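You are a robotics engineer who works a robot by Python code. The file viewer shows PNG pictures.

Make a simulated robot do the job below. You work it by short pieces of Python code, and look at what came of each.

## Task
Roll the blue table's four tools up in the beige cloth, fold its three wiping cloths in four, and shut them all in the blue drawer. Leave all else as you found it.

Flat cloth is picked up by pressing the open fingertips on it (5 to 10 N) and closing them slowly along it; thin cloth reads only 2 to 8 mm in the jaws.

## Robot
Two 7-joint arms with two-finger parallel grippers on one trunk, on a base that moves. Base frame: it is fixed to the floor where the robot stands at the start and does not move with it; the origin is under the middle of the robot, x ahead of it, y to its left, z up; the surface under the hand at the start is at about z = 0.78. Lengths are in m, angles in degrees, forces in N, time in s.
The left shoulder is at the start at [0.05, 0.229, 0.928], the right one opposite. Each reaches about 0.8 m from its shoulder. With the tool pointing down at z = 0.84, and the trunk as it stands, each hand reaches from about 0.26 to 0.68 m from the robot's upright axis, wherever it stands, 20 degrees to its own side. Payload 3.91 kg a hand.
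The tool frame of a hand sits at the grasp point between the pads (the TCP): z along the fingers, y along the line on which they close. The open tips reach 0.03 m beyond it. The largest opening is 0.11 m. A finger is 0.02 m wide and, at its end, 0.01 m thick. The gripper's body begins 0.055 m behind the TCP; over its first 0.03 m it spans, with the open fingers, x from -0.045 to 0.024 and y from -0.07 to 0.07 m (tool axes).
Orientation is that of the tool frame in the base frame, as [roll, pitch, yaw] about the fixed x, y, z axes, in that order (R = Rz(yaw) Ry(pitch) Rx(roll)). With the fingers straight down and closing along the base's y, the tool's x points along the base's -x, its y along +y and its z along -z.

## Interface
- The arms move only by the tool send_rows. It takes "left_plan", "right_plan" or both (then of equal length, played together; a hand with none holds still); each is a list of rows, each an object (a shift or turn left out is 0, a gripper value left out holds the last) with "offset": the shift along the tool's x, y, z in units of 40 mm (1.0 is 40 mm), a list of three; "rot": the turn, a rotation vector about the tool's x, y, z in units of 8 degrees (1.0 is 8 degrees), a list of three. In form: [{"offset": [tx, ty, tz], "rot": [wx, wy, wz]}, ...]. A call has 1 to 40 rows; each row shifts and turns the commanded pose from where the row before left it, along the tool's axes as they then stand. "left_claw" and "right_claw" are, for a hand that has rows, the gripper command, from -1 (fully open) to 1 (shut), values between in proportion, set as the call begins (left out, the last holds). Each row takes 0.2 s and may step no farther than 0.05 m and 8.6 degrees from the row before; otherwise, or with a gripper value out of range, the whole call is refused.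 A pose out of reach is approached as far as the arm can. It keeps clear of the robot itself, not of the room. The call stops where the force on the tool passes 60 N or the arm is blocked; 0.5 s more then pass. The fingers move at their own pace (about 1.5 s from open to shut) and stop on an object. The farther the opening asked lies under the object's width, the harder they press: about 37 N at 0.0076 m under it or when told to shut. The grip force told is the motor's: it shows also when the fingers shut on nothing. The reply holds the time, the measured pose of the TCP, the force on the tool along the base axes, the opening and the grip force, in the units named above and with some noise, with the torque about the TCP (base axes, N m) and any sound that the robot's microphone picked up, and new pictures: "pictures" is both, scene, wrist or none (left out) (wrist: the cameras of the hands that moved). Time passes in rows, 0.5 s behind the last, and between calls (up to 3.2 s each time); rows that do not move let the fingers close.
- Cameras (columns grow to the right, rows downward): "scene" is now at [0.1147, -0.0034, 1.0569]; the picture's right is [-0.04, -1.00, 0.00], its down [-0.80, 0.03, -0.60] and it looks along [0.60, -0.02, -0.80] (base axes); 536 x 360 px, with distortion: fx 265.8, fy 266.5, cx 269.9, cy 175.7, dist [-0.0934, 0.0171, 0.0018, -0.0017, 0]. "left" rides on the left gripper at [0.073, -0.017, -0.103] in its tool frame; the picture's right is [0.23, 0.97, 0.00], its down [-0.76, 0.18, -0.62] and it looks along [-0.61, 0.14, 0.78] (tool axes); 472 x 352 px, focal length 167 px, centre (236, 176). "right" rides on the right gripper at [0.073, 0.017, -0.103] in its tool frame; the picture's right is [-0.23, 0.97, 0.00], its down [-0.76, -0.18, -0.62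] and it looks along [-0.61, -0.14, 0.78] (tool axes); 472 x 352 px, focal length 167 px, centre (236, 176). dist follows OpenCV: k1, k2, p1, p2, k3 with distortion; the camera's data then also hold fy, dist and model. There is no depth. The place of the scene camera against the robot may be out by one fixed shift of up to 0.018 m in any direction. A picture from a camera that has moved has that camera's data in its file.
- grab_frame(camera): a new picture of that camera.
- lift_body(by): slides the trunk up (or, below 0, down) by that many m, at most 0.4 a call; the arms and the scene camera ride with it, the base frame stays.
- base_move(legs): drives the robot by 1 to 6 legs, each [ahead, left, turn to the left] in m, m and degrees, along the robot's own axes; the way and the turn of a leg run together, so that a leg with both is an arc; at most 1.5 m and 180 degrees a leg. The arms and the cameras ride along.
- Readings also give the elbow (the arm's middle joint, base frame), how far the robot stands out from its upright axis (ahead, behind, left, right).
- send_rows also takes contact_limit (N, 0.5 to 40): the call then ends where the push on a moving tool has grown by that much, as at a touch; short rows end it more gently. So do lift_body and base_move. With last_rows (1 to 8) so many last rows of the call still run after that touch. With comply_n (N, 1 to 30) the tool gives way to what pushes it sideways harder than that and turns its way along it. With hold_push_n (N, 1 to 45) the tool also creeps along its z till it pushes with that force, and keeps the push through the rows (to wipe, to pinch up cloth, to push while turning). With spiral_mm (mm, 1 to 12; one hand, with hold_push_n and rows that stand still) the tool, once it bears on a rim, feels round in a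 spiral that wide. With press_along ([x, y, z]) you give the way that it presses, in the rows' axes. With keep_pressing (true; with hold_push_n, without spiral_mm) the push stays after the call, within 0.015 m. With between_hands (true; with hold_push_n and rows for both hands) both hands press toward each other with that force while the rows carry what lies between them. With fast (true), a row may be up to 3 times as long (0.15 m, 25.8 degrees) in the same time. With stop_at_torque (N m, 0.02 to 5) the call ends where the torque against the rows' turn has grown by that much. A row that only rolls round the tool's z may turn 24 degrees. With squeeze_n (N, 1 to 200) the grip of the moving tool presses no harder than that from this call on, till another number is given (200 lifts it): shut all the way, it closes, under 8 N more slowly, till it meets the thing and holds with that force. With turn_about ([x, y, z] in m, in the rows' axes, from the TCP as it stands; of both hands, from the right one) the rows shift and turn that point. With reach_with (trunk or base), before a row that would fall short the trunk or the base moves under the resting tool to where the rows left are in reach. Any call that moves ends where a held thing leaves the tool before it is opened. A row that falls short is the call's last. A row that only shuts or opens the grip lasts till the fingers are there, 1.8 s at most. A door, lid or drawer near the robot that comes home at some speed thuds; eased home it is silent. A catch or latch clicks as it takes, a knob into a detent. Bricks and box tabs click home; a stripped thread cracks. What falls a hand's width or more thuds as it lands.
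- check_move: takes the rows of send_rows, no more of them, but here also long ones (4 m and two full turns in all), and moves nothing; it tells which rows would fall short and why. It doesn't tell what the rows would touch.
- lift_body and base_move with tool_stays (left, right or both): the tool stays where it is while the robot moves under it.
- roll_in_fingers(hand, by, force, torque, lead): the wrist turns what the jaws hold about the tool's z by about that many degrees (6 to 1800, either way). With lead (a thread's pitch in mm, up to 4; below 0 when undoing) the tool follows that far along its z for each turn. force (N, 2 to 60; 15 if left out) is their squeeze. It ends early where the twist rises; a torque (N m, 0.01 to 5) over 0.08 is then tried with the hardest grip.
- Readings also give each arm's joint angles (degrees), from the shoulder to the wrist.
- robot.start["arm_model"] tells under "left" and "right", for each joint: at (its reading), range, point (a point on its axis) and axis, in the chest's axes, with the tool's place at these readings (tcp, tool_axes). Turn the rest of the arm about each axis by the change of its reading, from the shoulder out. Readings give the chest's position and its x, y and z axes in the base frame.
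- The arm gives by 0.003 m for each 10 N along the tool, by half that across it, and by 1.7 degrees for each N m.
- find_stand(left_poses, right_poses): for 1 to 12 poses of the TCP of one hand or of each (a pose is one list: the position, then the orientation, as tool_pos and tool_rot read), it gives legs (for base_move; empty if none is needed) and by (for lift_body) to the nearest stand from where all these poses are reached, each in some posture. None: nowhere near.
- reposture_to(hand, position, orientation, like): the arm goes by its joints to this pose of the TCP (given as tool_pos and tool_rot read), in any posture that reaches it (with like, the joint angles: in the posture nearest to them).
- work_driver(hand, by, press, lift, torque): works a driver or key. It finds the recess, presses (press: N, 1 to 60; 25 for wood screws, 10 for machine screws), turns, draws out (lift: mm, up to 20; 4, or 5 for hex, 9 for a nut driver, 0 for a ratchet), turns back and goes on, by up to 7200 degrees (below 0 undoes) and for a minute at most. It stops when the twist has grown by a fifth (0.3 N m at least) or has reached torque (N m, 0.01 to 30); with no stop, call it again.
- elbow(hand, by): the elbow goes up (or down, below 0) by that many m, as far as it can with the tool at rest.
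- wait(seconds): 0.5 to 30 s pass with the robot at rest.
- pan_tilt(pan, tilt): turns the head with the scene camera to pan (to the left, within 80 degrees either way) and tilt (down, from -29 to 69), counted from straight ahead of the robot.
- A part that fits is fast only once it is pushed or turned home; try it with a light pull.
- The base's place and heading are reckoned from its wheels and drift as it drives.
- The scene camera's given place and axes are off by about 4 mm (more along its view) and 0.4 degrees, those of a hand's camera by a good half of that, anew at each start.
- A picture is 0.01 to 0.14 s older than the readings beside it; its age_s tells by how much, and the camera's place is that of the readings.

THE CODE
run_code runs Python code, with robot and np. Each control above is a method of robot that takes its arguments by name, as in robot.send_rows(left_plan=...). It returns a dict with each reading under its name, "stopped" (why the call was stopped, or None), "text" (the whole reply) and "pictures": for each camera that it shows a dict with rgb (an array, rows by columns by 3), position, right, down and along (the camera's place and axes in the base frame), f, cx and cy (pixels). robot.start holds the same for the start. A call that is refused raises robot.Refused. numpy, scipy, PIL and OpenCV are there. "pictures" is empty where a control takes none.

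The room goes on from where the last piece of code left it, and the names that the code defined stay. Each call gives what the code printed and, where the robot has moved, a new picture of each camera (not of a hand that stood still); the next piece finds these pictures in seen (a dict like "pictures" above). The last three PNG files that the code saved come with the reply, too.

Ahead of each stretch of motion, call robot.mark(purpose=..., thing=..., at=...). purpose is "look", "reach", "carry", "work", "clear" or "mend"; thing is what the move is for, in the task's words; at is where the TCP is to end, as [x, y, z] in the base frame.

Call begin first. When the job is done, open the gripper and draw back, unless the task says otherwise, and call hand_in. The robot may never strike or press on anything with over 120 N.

Request:
begin()

```text
The code runs in /workdir/runs/start0.
time: 0.0
left_tool_pos: [0.5466, 0.1871, 0.8625]
left_tool_rot: [-179.6, 0.2, -179.8]
left_ft_force: [0.0, 0.0, 0.0]
left_wrist_torque: [0.0, 0.0, 0.0]
left_finger_gap: 0.1102
left_gripper_force: 0.0
left_joint angles: [106.3, 31.5, -93.8, 73.4, 102.2, -98.1, 42.6]
left_elbow: [0.3139, 0.374, 1.0041]
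right_tool_pos: [0.4613, -0.2746, 0.8669]
right_tool_rot: [179.8, 0.1, -179.6]
right_ft_force: [0.0, 0.0, 0.0]
right_wrist_torque: [0.0, 0.0, 0.0]
right_finger_gap: 0.1102
right_gripper_force: 0.1
right_joint angles: [114.5, 53.5, -99.5, 97.3, -74.2, 98.1, -136.6]
right_elbow: [0.2339, -0.466, 1.0083]
trunk travel left (down, up): [-0.148, 0.355]
robot x, y, heading: [0.0009, -0.0005, 0.2]
stands out: [0.59, 0.3, 0.44, 0.53]
chest position: [-0.0001, -0.0, 0.928]
chest axes: [[1.0, 0.0, 0.0], [0.0, 1.0, 0.0], [0.0, 0.0, 1.0]]
head pan, tilt: [-2.3, 53.2]
at 0 s; pictures: scene, right, left
```

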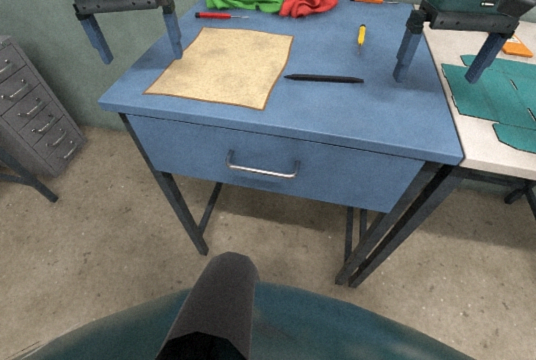

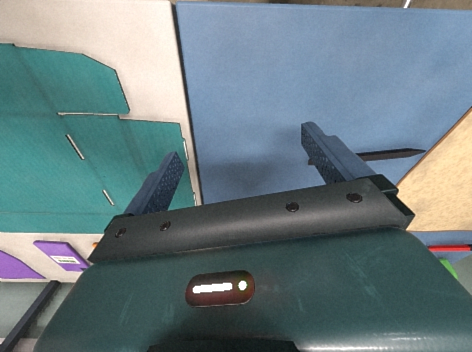

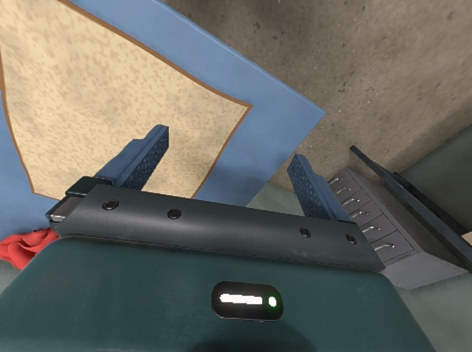

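```python
import numpy as np, cv2
from PIL import Image
print(robot.start.keys())
print(robot.start['arm_model'])
p=robot.start['pictures']['scene']
print({k:v for k,v in p.items() if k!='rgb'})
robot.mark(purpose="look", thing="blue table", at=[0.5466,0.1871,0.8625])
r=robot.pan_tilt(pan=0,tilt=30)
print(r['text'])
p=r['pictures']['scene']
print({k:v for k,v in p.items() if k!='rgb'})
Image.fromarray(p['rgb']).resize((1608,1080),Image.LANCZOS).save('s1.png')
```

```text
dict_keys(['stopped', 'text', 'time', 'left_tool_pos', 'left_tool_rot', 'left_ft_force', 'left_wrist_torque', 'left_finger_gap', 'left_gripper_force', 'left_joint angles', 'left_elbow', 'right_tool_pos', 'right_tool_rot', 'right_ft_force', 'right_wrist_torque', 'right_finger_gap', 'right_gripper_force', 'right_joint angles', 'right_elbow', 'trunk travel left (down, up)', 'robot x, y, heading', 'stands out', 'chest position', 'chest axes', 'head pan, tilt', 'pictures', 'arm_model'])
{'left': {'at': [106.33, 31.45, -93.81, 73.4, 102.22, -98.06, 42.63], 'range': [[-66.0, 170.0], [-23.0, 147.0], [-147.0, 147.0], [2.0, 144.0], [-164.0, 164.0], [-115.0, 115.0], [-172.0, 172.0]], 'point': [[0.05, 0.1646, 0.0], [0.05, 0.229, 0.0], [0.1261, 0.2775, 0.0223], [0.3142, 0.3737, 0.076], [0.397, 0.3246, 0.0943], [0.5461, 0.1886, 0.1244], [0.5462, 0.1882, 0.0694]], 'axis': [[0.0, -1.0, 0.0], [-0.2811, 0.0, 0.9597], [-0.8187, -0.5218, -0.2398], [0.2472, 0.0567, -0.9673], [-0.7306, 0.6667, -0.1477], [-0.6744, -0.7383, 0.0031], [-0.0035, 0.0074, 1.0]], 'slides': [False, False, False, False, False, False, False], 'tcp': [0.5467, 0.1872, -0.0656], 'tool_axes': [[-1.0, -0.0039, -0.0035], [-0.0039, 1.0, -0.0074], [0.0035, -0.0074, -1.0]]}, 'right': {'at': [114.46, 53.47, -99.49, 97.29, -74.23, 98.12, -136.59], 'range': [[-66.0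, 170.0], [-23.0, 147.0], [-147.0, 147.0], [2.0, 144.0], [-164.0, 164.0], [-115.0, 115.0], [-172.0, 172.0]], 'point': [[0.05, -0.1646, 0.0], [0.05, -0.229, 0.0], [0.1004, -0.3037, 0.0229], [0.2337, -0.4664, 0.08], [0.3151, -0.4151, 0.0992], [0.4609, -0.2755, 0.1289], [0.461, -0.2753, 0.0739]], 'axis': [[0.0, -1.0, 0.0], [0.414, 0.0, -0.9103], [0.5418, -0.8036, 0.2464], [-0.2878, 0.0982, 0.9527], [0.7145, 0.6843, 0.1453], [-0.6919, 0.722, 0.002], [0.0016, 0.0043, -1.0]], 'slides': [False, False, False, False, False, False, False], 'tcp': [0.4612, -0.2747, -0.0611], 'tool_axes': [[-1.0, -0.0065, -0.0017], [-0.0065, 1.0, 0.0043], [0.0016, 0.0043, -1.0]]}}
{'position': array([ 0.1147, -0.0034,  1.0569]), 'right': array([-0.0394, -0.9992,  0.    ]), 'down': array([-0.7998,  0.0315, -0.5995]), 'along': array([ 0.599 , -0.0236, -0.8004]), 'f': 265.8, 'cx': 269.9, 'cy': 175.7, 'fy': 266.5, 'dist': array([-0.0934,  0.0171,  0.0018, -0.0017,  0.    ]), 'model': 'radial', 'age_s': 0.095}
time: 1.3
left_tool_pos: [0.5466, 0.1871, 0.8625]
left_tool_rot: [-179.6, 0.2, -179.8]
left_ft_force: [0.0, 0.0, -0.1]
left_wrist_torque: [-0.01, 0.01, 0.0]
left_finger_gap: 0.1102
left_gripper_force: 0.0
left_joint angles: [106.3, 31.5, -93.8, 73.4, 102.2, -98.1, 42.6]
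left_elbow: [0.3139, 0.374, 1.0041]
right_tool_pos: [0.4613, -0.2746, 0.8668]
right_tool_rot: [179.8, 0.1, -179.6]
right_ft_force: [-0.1, -0.2, -0.2]
right_wrist_torque: [0.02, -0.01, 0.0]
right_finger_gap: 0.1102
right_gripper_force: 0.1
right_joint angles: [114.5, 53.5, -99.5, 97.3, -74.2, 98.1, -136.6]
right_elbow: [0.2339, -0.466, 1.0083]
trunk travel left (down, up): [-0.148, 0.355]
robot x, y, heading: [0.0009, -0.0005, 0.2]
stands out: [0.59, 0.3, 0.44, 0.53]
chest position: [-0.0001, -0.0, 0.928]
chest axes: [[1.0, 0.0, 0.0], [0.0, 1.0, 0.0], [0.0, 0.0, 1.0]]
head pan, tilt: [0.1, 30.0]
{'position': array([1.3640e-01, 1.0000e-04, 1.0963e+00]), 'right': array([ 0.001, -1.   ,  0.   ]), 'down': array([-5.005e-01, -5.000e-04, -8.658e-01]), 'along': array([ 0.8658,  0.0009, -0.5005]), 'f': 265.8, 'cx': 269.9, 'cy': 175.7, 'fy': 266.5, 'dist': array([-0.0934,  0.0171,  0.0018, -0.0017,  0.    ]), 'model': 'radial', 'age_s': 0.102}
at 1 s; pictures: scene, s1.png
```

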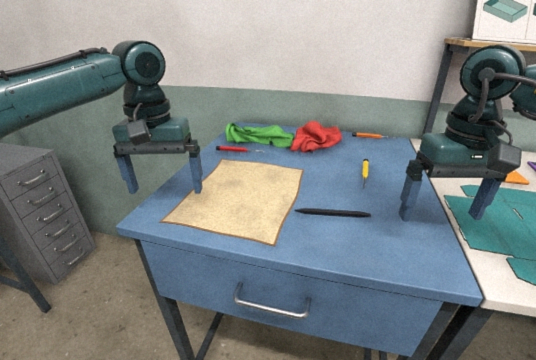

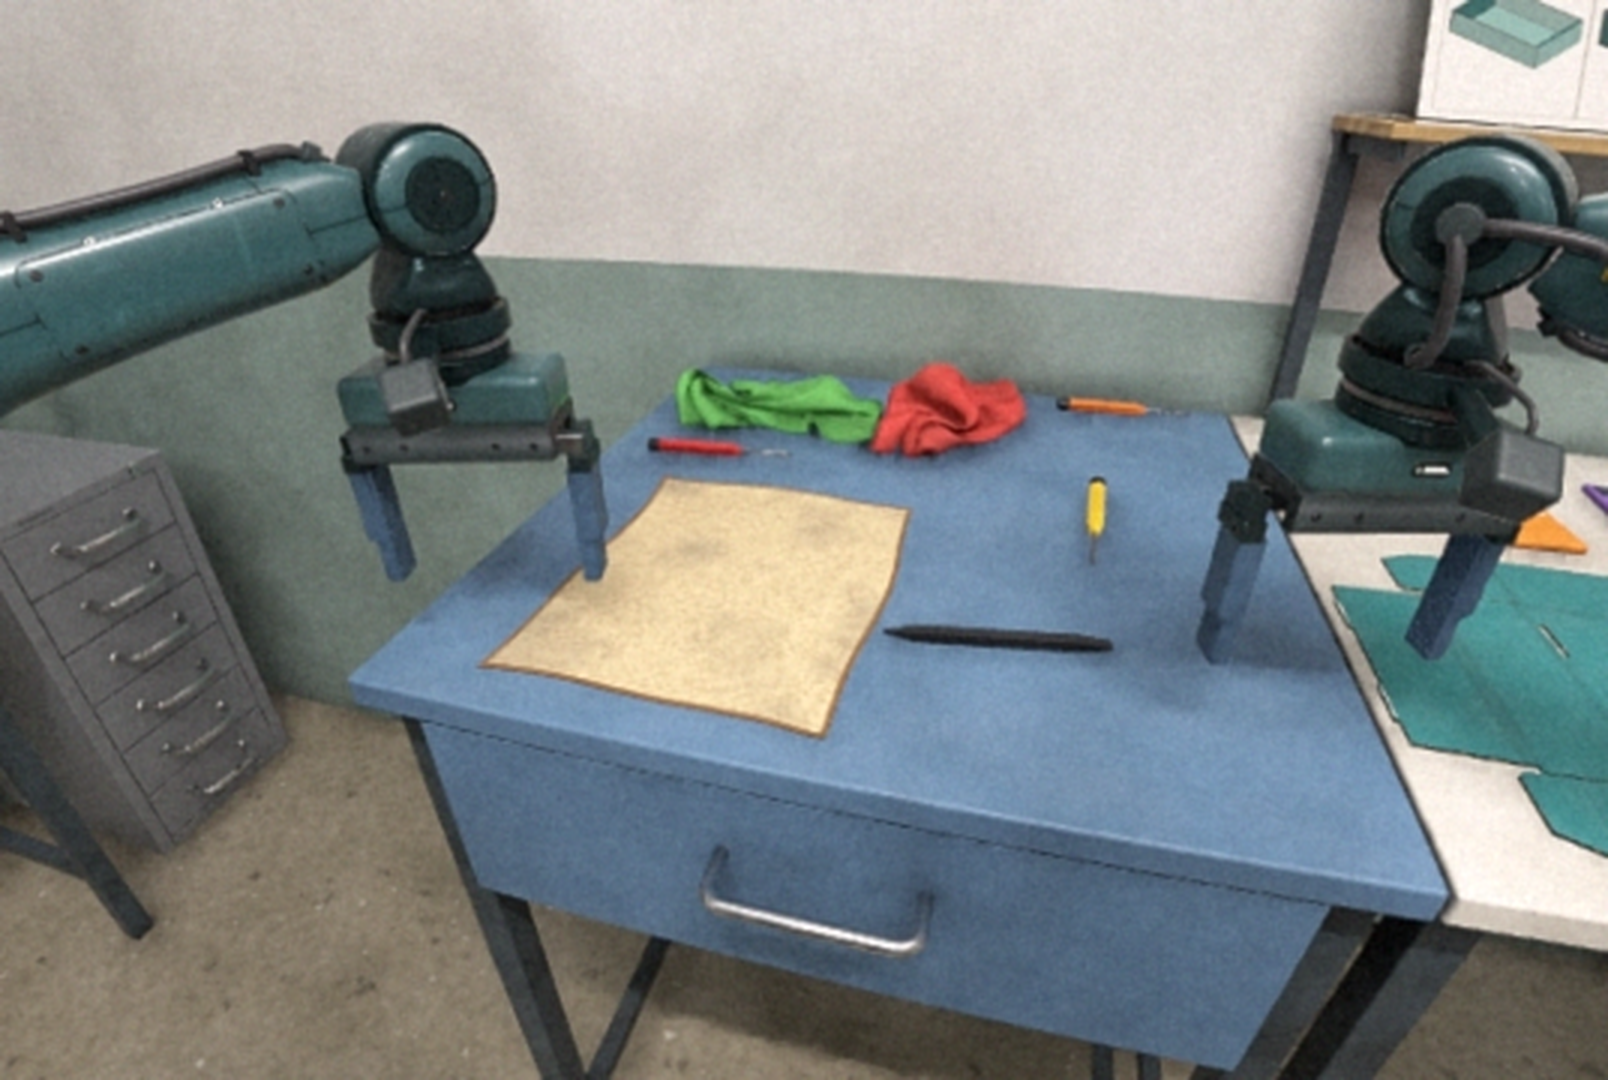

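```python
from scipy.spatial.transform import Rotation as Rot
def grab(cam,n=6):
    ps=[]
    for i in range(n):
        g=robot.grab_frame(camera=cam)
        ps.append(g['pictures'][cam])
    p=dict(ps[-1]); p['rgb']=np.mean([q['rgb'].astype(float) for q in ps],0).round().astype(np.uint8)
    return p
def KD(p):
    K=np.array([[p['f'],0,p['cx']],[0,p.get('fy',p['f']),p['cy']],[0,0,1.]])
    D=np.array(p.get('dist',np.zeros(5)),float)
    return K,D
def Rc(p): return np.array([p['right'],p['down'],p['along']],float)
def proj(p,P):
    P=np.atleast_2d(np.array(P,float)); K,D=KD(p)
    Q=(P-p['position'])@Rc(p).T
    x=Q[:,0]/Q[:,2]; y=Q[:,1]/Q[:,2]; r2=x*x+y*y
    k1,k2,p1,p2,k3=D
    f=1+k1*r2+k2*r2**2+k3*r2**3
    xd=x*f+2*p1*x*y+p2*(r2+2*x*x); yd=y*f+p1*(r2+2*y*y)+2*p2*x*y
    uv=np.stack([K[0,0]*xd+K[0,2],K[1,1]*yd+K[1,2]],1)
    uv[(Q[:,2]<=0.01)|((r2>2.5)&(abs(k1)>0))]=-1e4
    return uv
def ray(p,u,v):
    K,D=KD(p)
    n=cv2.undistortPointsIter(np.array([[[u,v]]],float),K,D,None,None,(3,50,1e-9))[0,0]
    d=np.array([n[0],n[1],1.])@Rc(p); return d/np.linalg.norm(d)
def bp(p,u,v,z=0.78):
    d=ray(p,u,v); t=(z-p['position'][2])/d[2]; return p['position']+t*d
def tri(obs):
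    A=np.zeros((3,3));b=np.zeros(3)
    for p,u,v in obs:
        d=ray(p,u,v);M=np.eye(3)-np.outer(d,d);A+=M;b+=M@p['position']
    X=np.linalg.solve(A,b)
    return X,[np.linalg.norm(np.cross(X-p['position'],ray(p,u,v))) for p,u,v in obs]
def ortho(p,x0,x1,y0,y1,z=0.78,s=1400,name='o.png',grid=0.05):
    H=int((x1-x0)*s);W=int((y1-y0)*s)
    xs=x1-np.arange(H)/s; ys=y1-np.arange(W)/s
    X,Y=np.meshgrid(xs,ys,indexing='ij')
    uv=proj(p,np.stack([X.ravel(),Y.ravel(),np.full(X.size,z)],1)).astype(np.float32)
    im=cv2.remap(p['rgb'],uv[:,0].reshape(H,W),uv[:,1].reshape(H,W),cv2.INTER_CUBIC)
    if grid:
        ov=im.copy()
        for x in np.arange(np.ceil(x0/grid)*grid,x1,grid):
            r=int(round((x1-x)*s)); cv2.line(ov,(0,r),(W,r),(255,255,255),1)
        for y in np.arange(np.ceil(y0/grid)*grid,y1,grid):
            c=int(round((y1-y)*s)); cv2.line(ov,(c,0),(c,H),(255,255,255),1)
        im=cv2.addWeighted(ov,0.25,im,0.75,0)
        for x in np.arange(np.ceil(x0/grid)*grid,x1,grid):
            r=int(round((x1-x)*s)); cv2.putText(im,'%.2f'%x,(2,r-2),0,0.45,(255,255,0),1)
        for y in np.arange(np.ceil(y0/grid)*grid,y1,grid):
            c=int(round((y1-y)*s)); cv2.putText(im,'%.2f'%y,(c+2,12),0,0.45,(255,255,0),1)
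    if name: Image.fromarray(im).save(name)
    return im
def crop(p,u0,u1,v0,v1,k=6,name='c.png',tick=10):
    im=cv2.resize(p['rgb'][v0:v1,u0:u1],None,fx=k,fy=k,interpolation=cv2.INTER_CUBIC)
    if tick:
        for u in range((u0//tick+1)*tick,u1,tick):
            c=int((u-u0+.5)*k); cv2.line(im,(c,0),(c,8),(255,255,0),1); 
            if u%(2*tick)==0: cv2.putText(im,str(u),(c-12,22),0,0.45,(255,255,0),1)
        for v in range((v0//tick+1)*tick,v1,tick):
            r=int((v-v0+.5)*k); cv2.line(im,(0,r),(8,r),(255,255,0),1); cv2.putText(im,str(v),(10,r+4),0,0.45,(255,255,0),1)
    Image.fromarray(im).save(name)
S0=robot.start['pictures']
p1=grab('scene',10)
crop(p1,200,400,105,190,8,'c.png')
ortho(p1,0.28,1.1,-0.5,0.4,name='o.png',s=1300)
print(robot.grab_frame(camera='scene')['text'])
```

```text
taken
at 1 s; pictures: c.png, o.png
```

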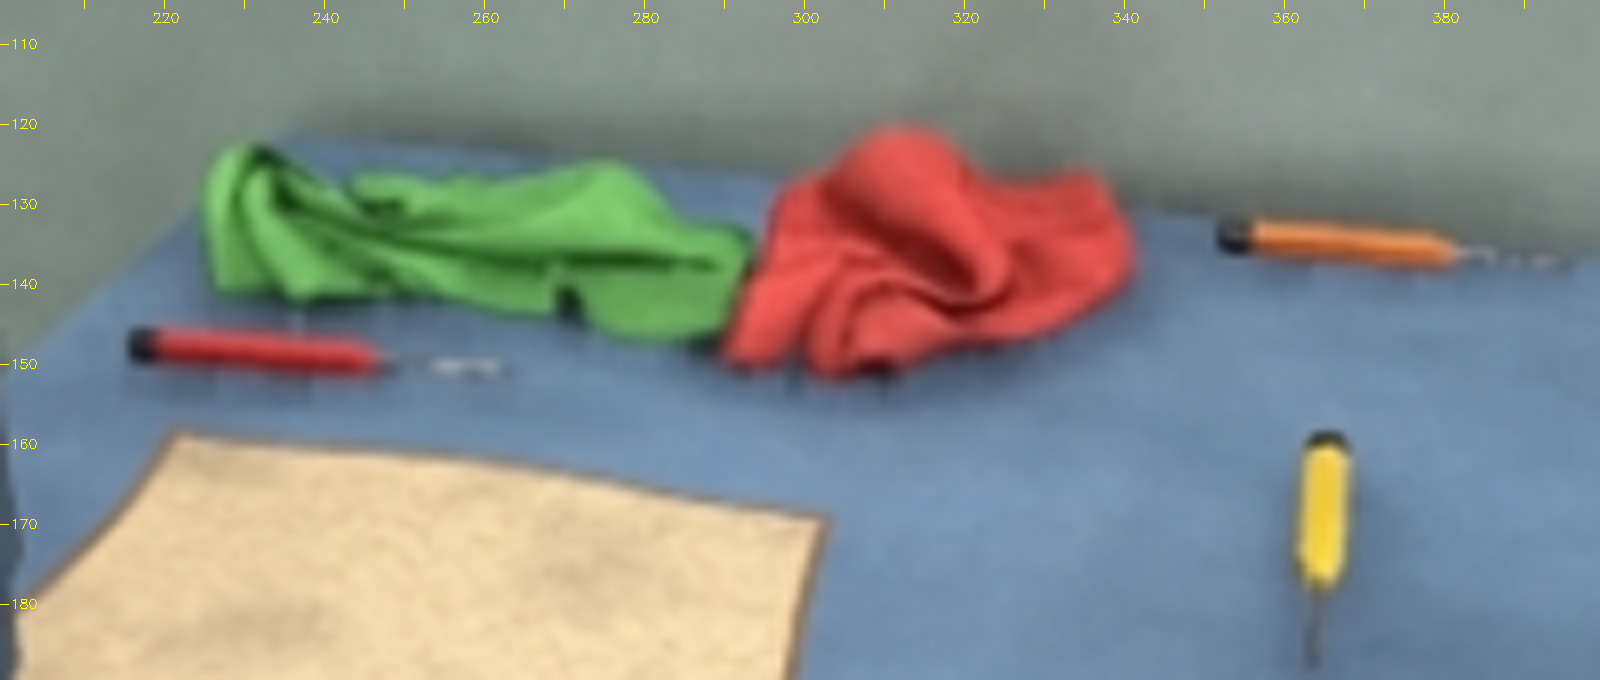

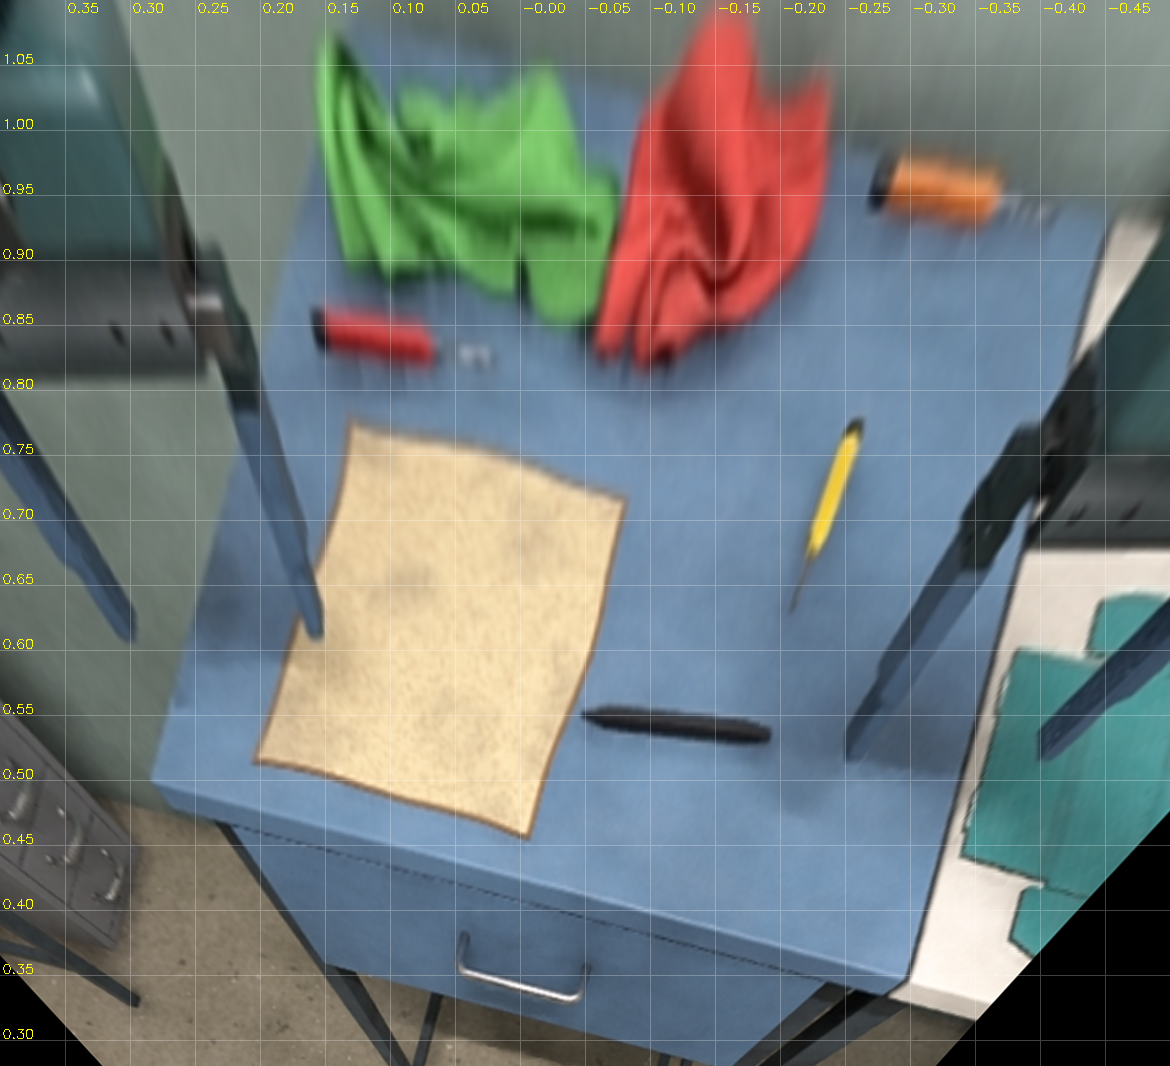

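```python
robot.mark(purpose="look", thing="wiping cloths on the blue table", at=[0.5466,0.1871,1.11])
r=robot.lift_body(by=0.25)
r=robot.pan_tilt(pan=-5,tilt=42)
print(r['text'])
p2=grab('scene',10)
Image.fromarray(p2['rgb']).resize((1608,1080),Image.LANCZOS).save('s1.png')
ortho(p2,0.28,1.1,-0.5,0.4,name='o.png',s=1300);
```

```text
time: 6.2
left_tool_pos: [0.5469, 0.1874, 1.1122]
left_tool_rot: [-179.6, 0.2, -179.8]
left_ft_force: [0.3, -0.1, -0.1]
left_wrist_torque: [0.02, 0.04, -0.01]
left_finger_gap: 0.1102
left_gripper_force: 0.1
left_joint angles: [106.5, 31.5, -94.0, 73.4, 102.3, -98.0, 42.6]
left_elbow: [0.3141, 0.374, 1.2538]
right_tool_pos: [0.4613, -0.2745, 1.1167]
right_tool_rot: [179.8, 0.1, -179.6]
right_ft_force: [-0.2, -0.2, -0.2]
right_wrist_torque: [0.02, -0.03, 0.0]
right_finger_gap: 0.1102
right_gripper_force: 0.0
right_joint angles: [114.5, 53.4, -99.4, 97.2, -74.2, 98.2, -136.6]
right_elbow: [0.2342, -0.4659, 1.257]
trunk travel left (down, up): [-0.398, 0.105]
robot x, y, heading: [0.0009, -0.0005, 0.2]
stands out: [0.59, 0.3, 0.44, 0.53]
chest position: [0.0, 0.0001, 1.1772]
chest axes: [[1.0, 0.0, 0.0], [0.0, 1.0, 0.0], [0.0, 0.0, 1.0]]
head pan, tilt: [-4.9, 42.0]
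at 6 s; pictures: scene, right, left, s1.png, o.png
```

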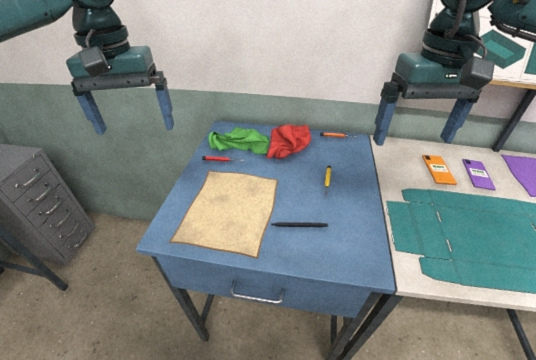

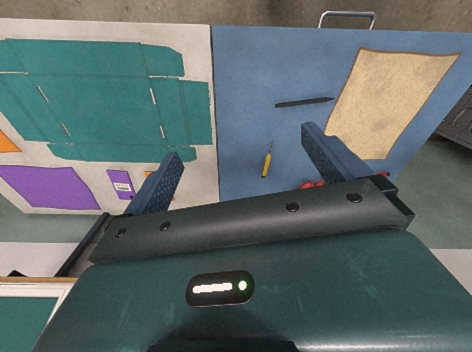

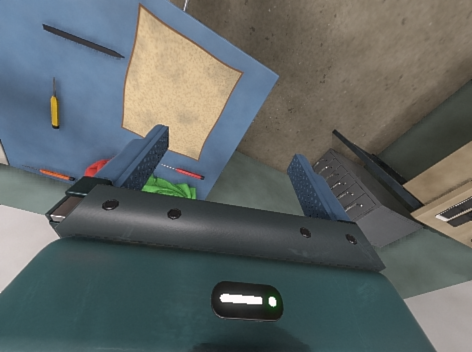

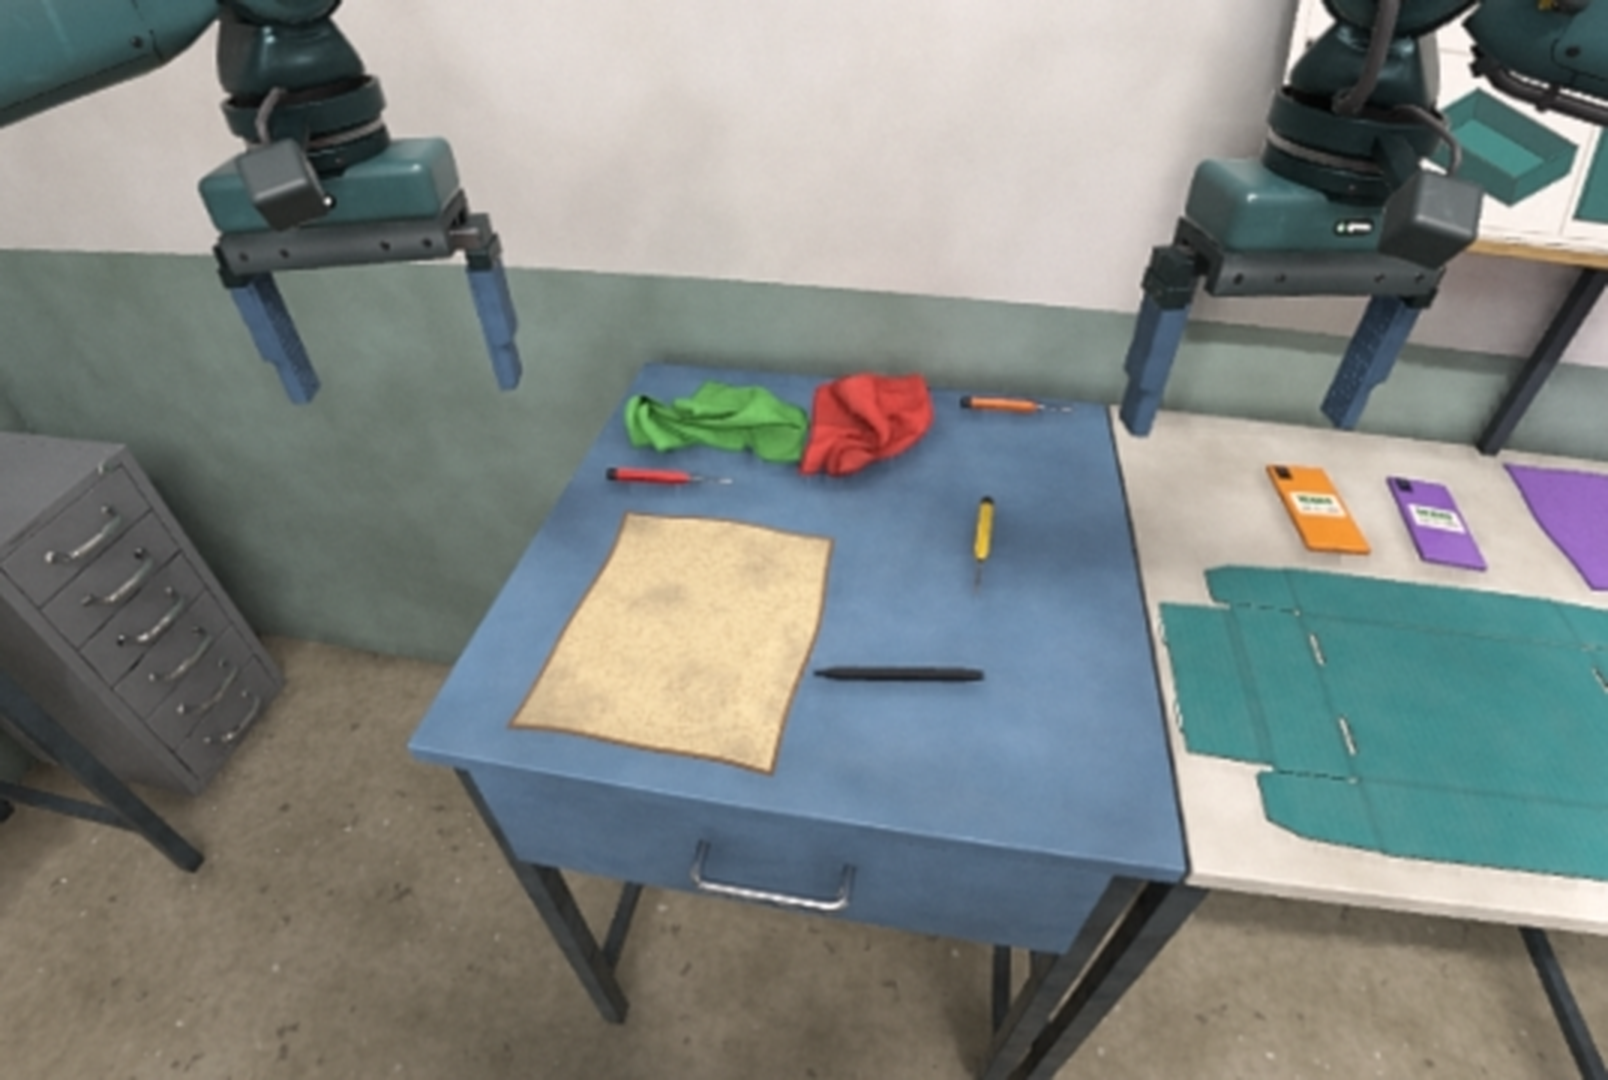

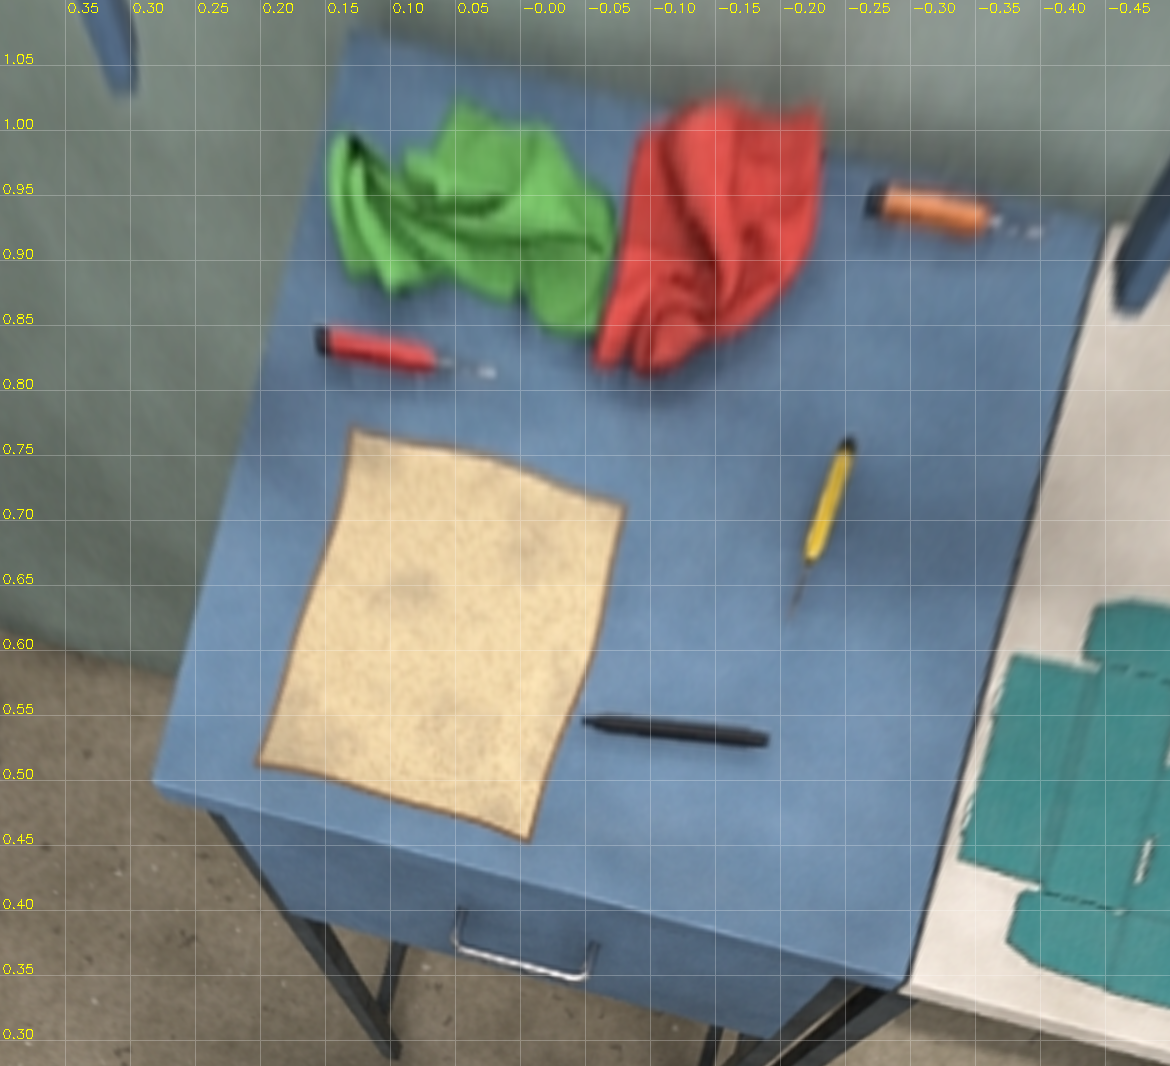

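```python
pR2=grab('right',6); pL2=grab('left',6)
crop(p2,125,410,110,360,5,'c.png')
crop(p1,105,500,110,360,4,'c2.png')
crop(S0['scene'],90,480,80,300,4,'c3.png')
```

```text
at 6 s; pictures: c.png, c2.png, c3.png
```

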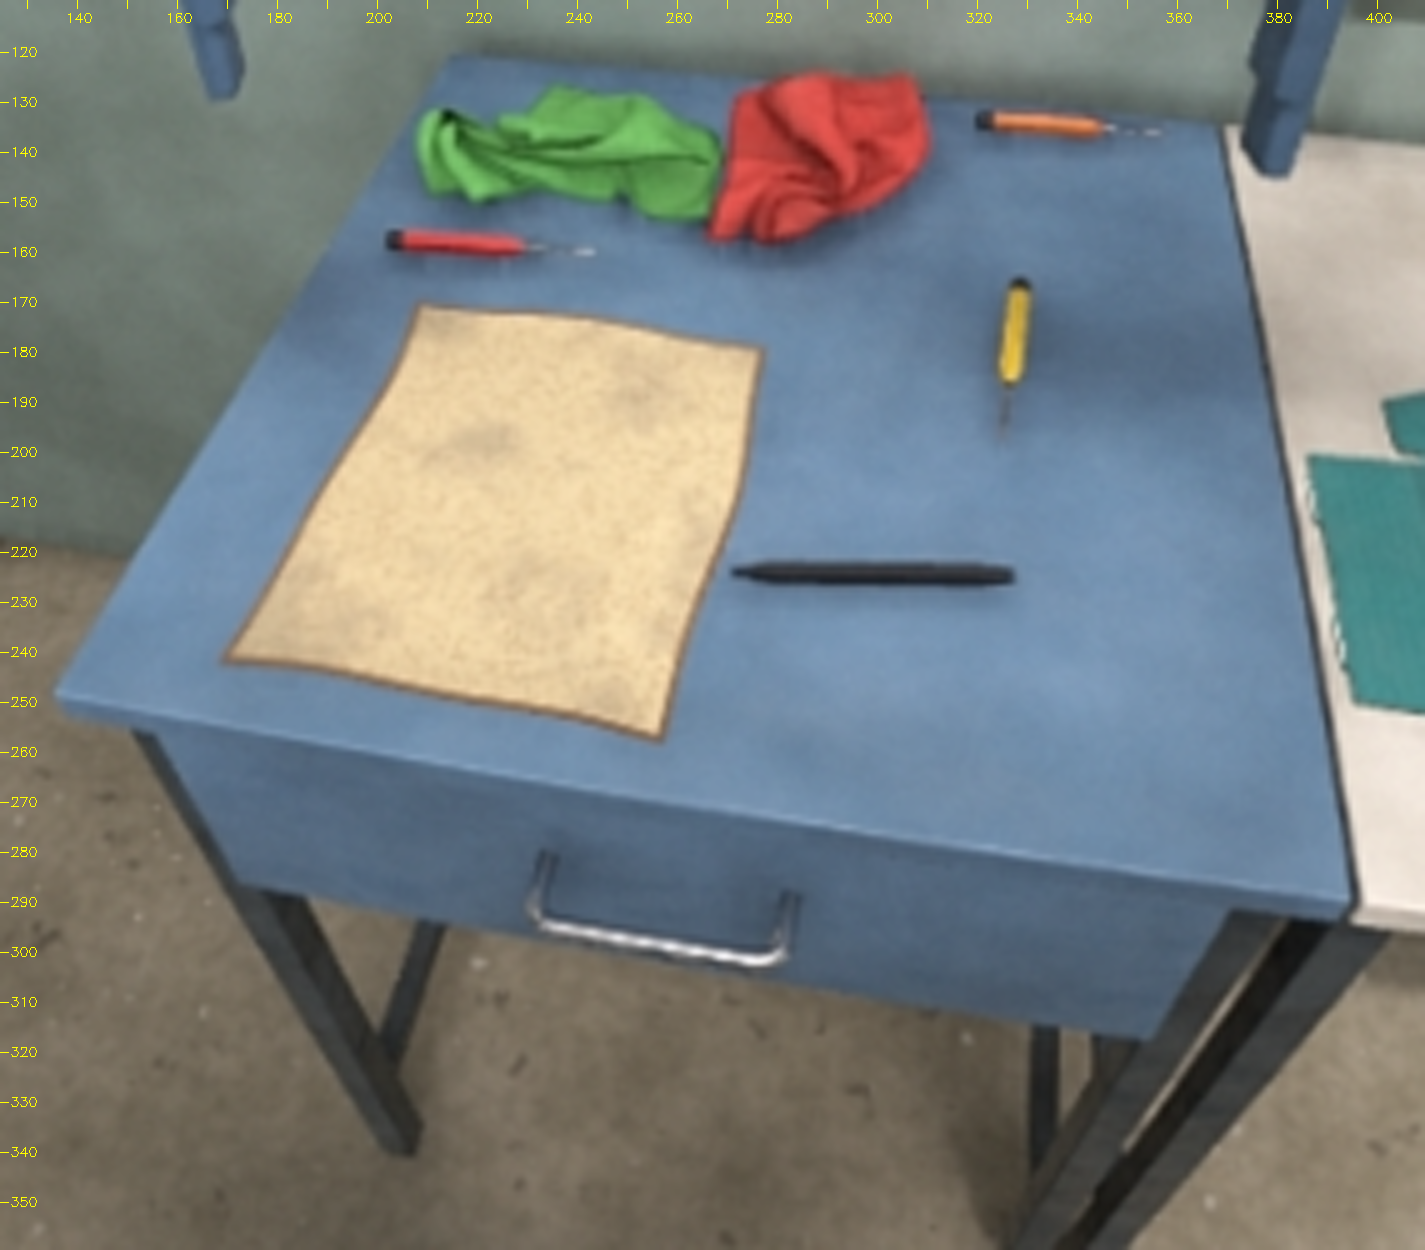

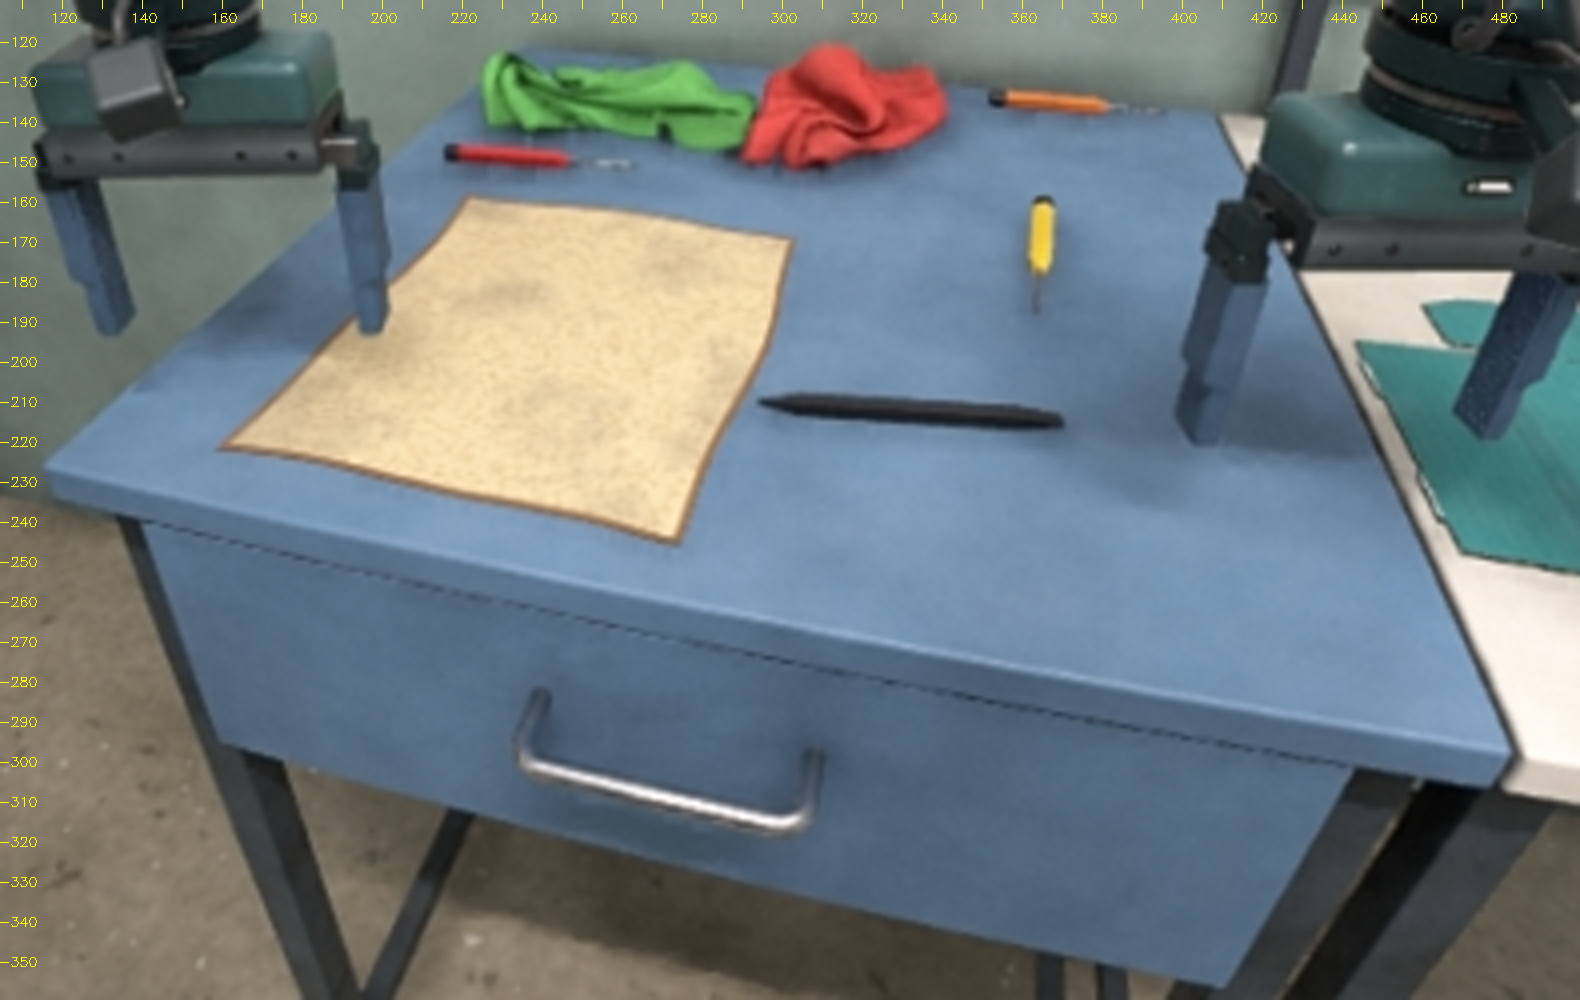

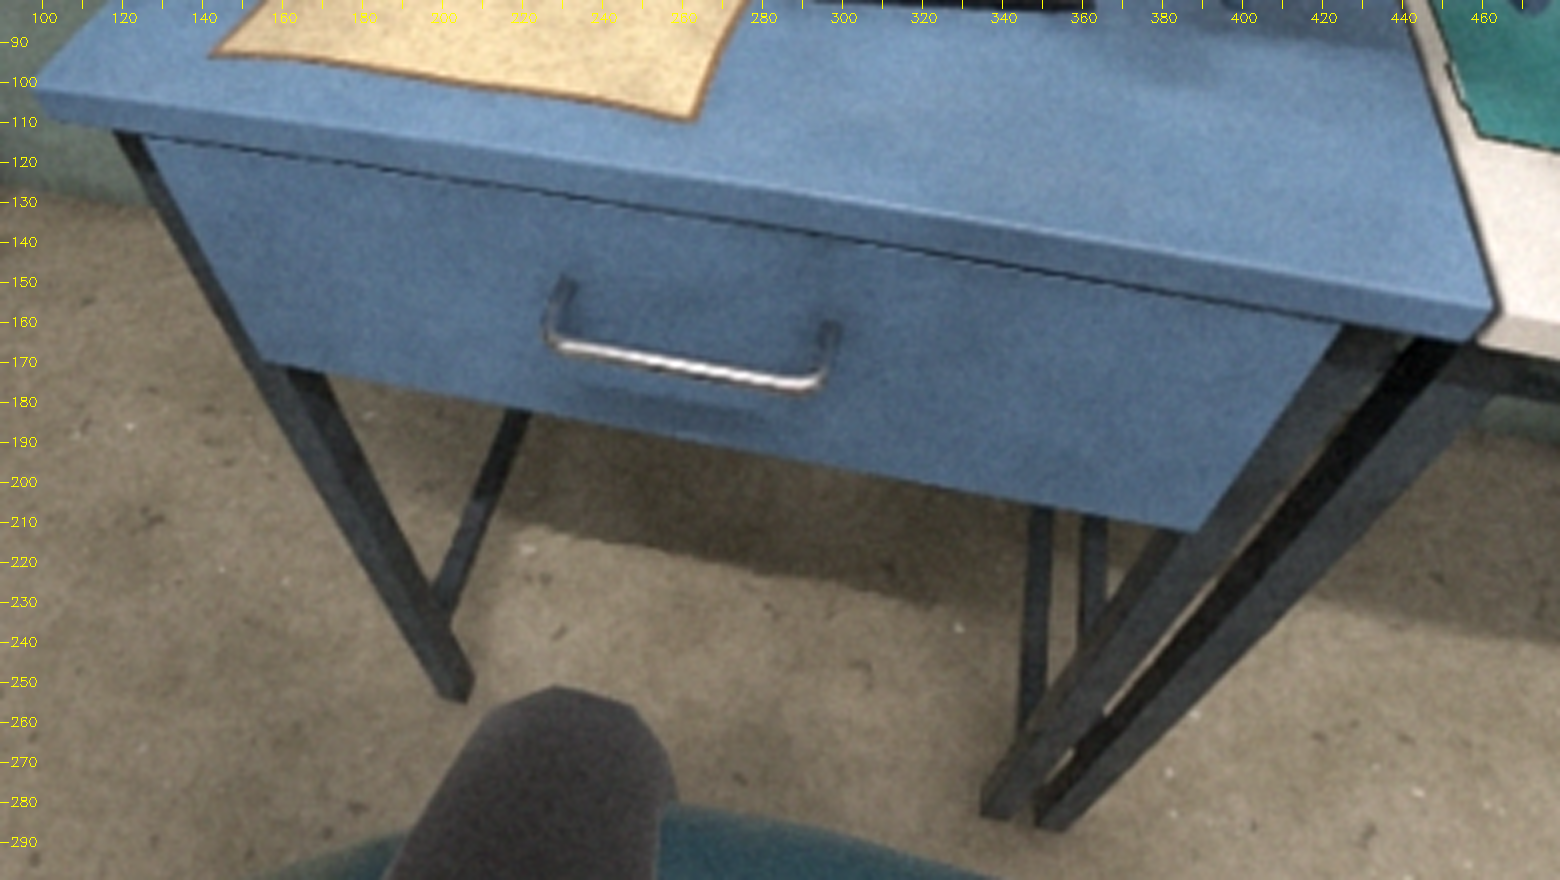

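```python
np.set_printoptions(precision=4,suppress=True)
def c2(x,y): return (125+x/5-.5,110+y/5-.5)
def c1(x,y): return (105+x/4-.5,110+y/4-.5)
def c0(x,y): return (90+x/4-.5,80+y/4-.5)
pts={'FL':((55,690),(42,466)),'FR':((1355,903),(1512,752)),'BL':((452,54),(520,46)),'BR':((1222,125),(1215,114)),
'cFL':((220,662),(217,450)),'cFR':((665,742),(682,546)),'cBR':((766,347),(796,239)),'cBL':((418,303),(466,196)),
'hL':((548,856),(541,695)),'hR':((792,897),(815,755)),'hbL':((534,918),(521,764)),'hbR':((782,962),(808,828)),
'dBL':((238,882),(218,742)),'dBR':((1152,1040),(1222,989)),
'blk_tip':((731,572),(757,402)),'blk_end':((1016,576),(1064,421)),
'red_end':((386,240),(444,152)),'red_neck':((527,246),(572,160)),'red_tip':((597,252),(637,164)),
'or_end':((975,121),(989,98)),'or_neck':((1105,128),(1110,106)),'or_tip':((1163,132),(1166,112)),
'ye_end':((1021,283),(1044,202)),'ye_neck':((1010,382),(1040,272)),'ye_tip':((1003,440),(1036,313))}
M={}
for k,(a,b) in pts.items():
    X,e=tri([(p2,*c2(*a)),(p1,*c1(*b))]); M[k]=X; print(k,X,np.round(e,4))
print('legL',bp(S0['scene'],*c0(466,703),0),bp(S0['scene'],*c0(440,697),0),'legR',bp(S0['scene'],*c0(980,817),0),bp(S0['scene'],*c0(1008,820),0))
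d=M['FL']-M['FR']; print(np.degrees(np.arctan2(d[1],d[0]))-90,np.linalg.norm(d))
for tilt in (0,30,45):
    R=Rot.from_euler('z',-15,degrees=True)*Rot.from_euler('y',-tilt,degrees=True)*Rot.from_euler('xyz',[180,0,180],degrees=True)
    print(tilt,robot.find_stand(right_poses=[[0.93,-0.32,0.81]+list(R.as_euler('xyz',degrees=True))]))
```

```text
FL [0.5001 0.284  0.7802] [0.0009 0.0009]
FR [ 0.345  -0.294   0.7826] [0.0011 0.0011]
BL [1.0645 0.129  0.7883] [0.0003 0.0003]
BR [ 0.9245 -0.4503  0.7826] [0.0007 0.0007]
cFL [0.5095 0.2044 0.7827] [0.0001 0.0001]
cFR [ 0.4484 -0.008   0.7856] [0.0002 0.0002]
cBR [ 0.7082 -0.0821  0.784 ] [0.0002 0.0002]
cBL [0.7665 0.1299 0.7845] [0.0003 0.0003]
hL [0.437  0.0523 0.7076] [0.0003 0.0003]
hR [ 0.406  -0.0633  0.7088] [0.0006 0.0006]
hbL [0.413  0.0598 0.693 ] [0.0001 0.0001]
hbR [ 0.3771 -0.0565  0.7042] [0.0006 0.0006]
dBL [0.4915 0.2412 0.5925] [0. 0.]
dBR [ 0.3647 -0.2578  0.5824] [0.0008 0.0008]
blk_tip [ 0.5402 -0.0456  0.7877] [0.0008 0.0008]
blk_end [ 0.5251 -0.189   0.7873] [0.0005 0.0005]
red_end [0.8256 0.1549 0.79  ] [0.0001 0.0001]
red_neck [0.81   0.0626 0.7906] [0.0003 0.0003]
red_tip [0.7949 0.0172 0.7945] [0.0003 0.0003]
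or_end [ 0.9269 -0.2598  0.7928] [0.0002 0.0002]
or_neck [ 0.9085 -0.3521  0.7945] [0. 0.]
or_tip [ 0.9029 -0.3955  0.7926] [0.0007 0.0007]
ye_end [ 0.7447 -0.2471  0.7918] [0.0001 0.0001]
ye_neck [ 0.6626 -0.2198  0.7875] [0.0004 0.0004]
ye_tip [ 0.6173 -0.204   0.7881] [0.0009 0.0009]
legL [0.5102 0.2429 0.    ] [0.5173 0.2705 0.    ] legR [ 0.3755 -0.2644  0.    ] [ 0.371  -0.2912  0.    ]
-15.016375015678406 0.59848473903316
0 {'stopped': None, 'text': 'legs: None\nby: None', 'legs': None, 'by': None, 'pictures': {}}
30 {'stopped': None, 'text': 'legs: [[0.15, 0.0, 0.0], [0.0, 0.0, 60.0]]\nby: -0.2', 'legs': [[0.15, 0.0, 0.0], [0.0, 0.0, 60.0]], 'by': -0.2, 'pictures': {}}
45 {'stopped': None, 'text': 'legs: [[0.15, 0.0, 0.0], [0.0, 0.0, 30.0]]\nby: -0.2', 'legs': [[0.15, 0.0, 0.0], [0.0, 0.0, 30.0]], 'by': -0.2, 'pictures': {}}
at 6 s; pictures: scene
```

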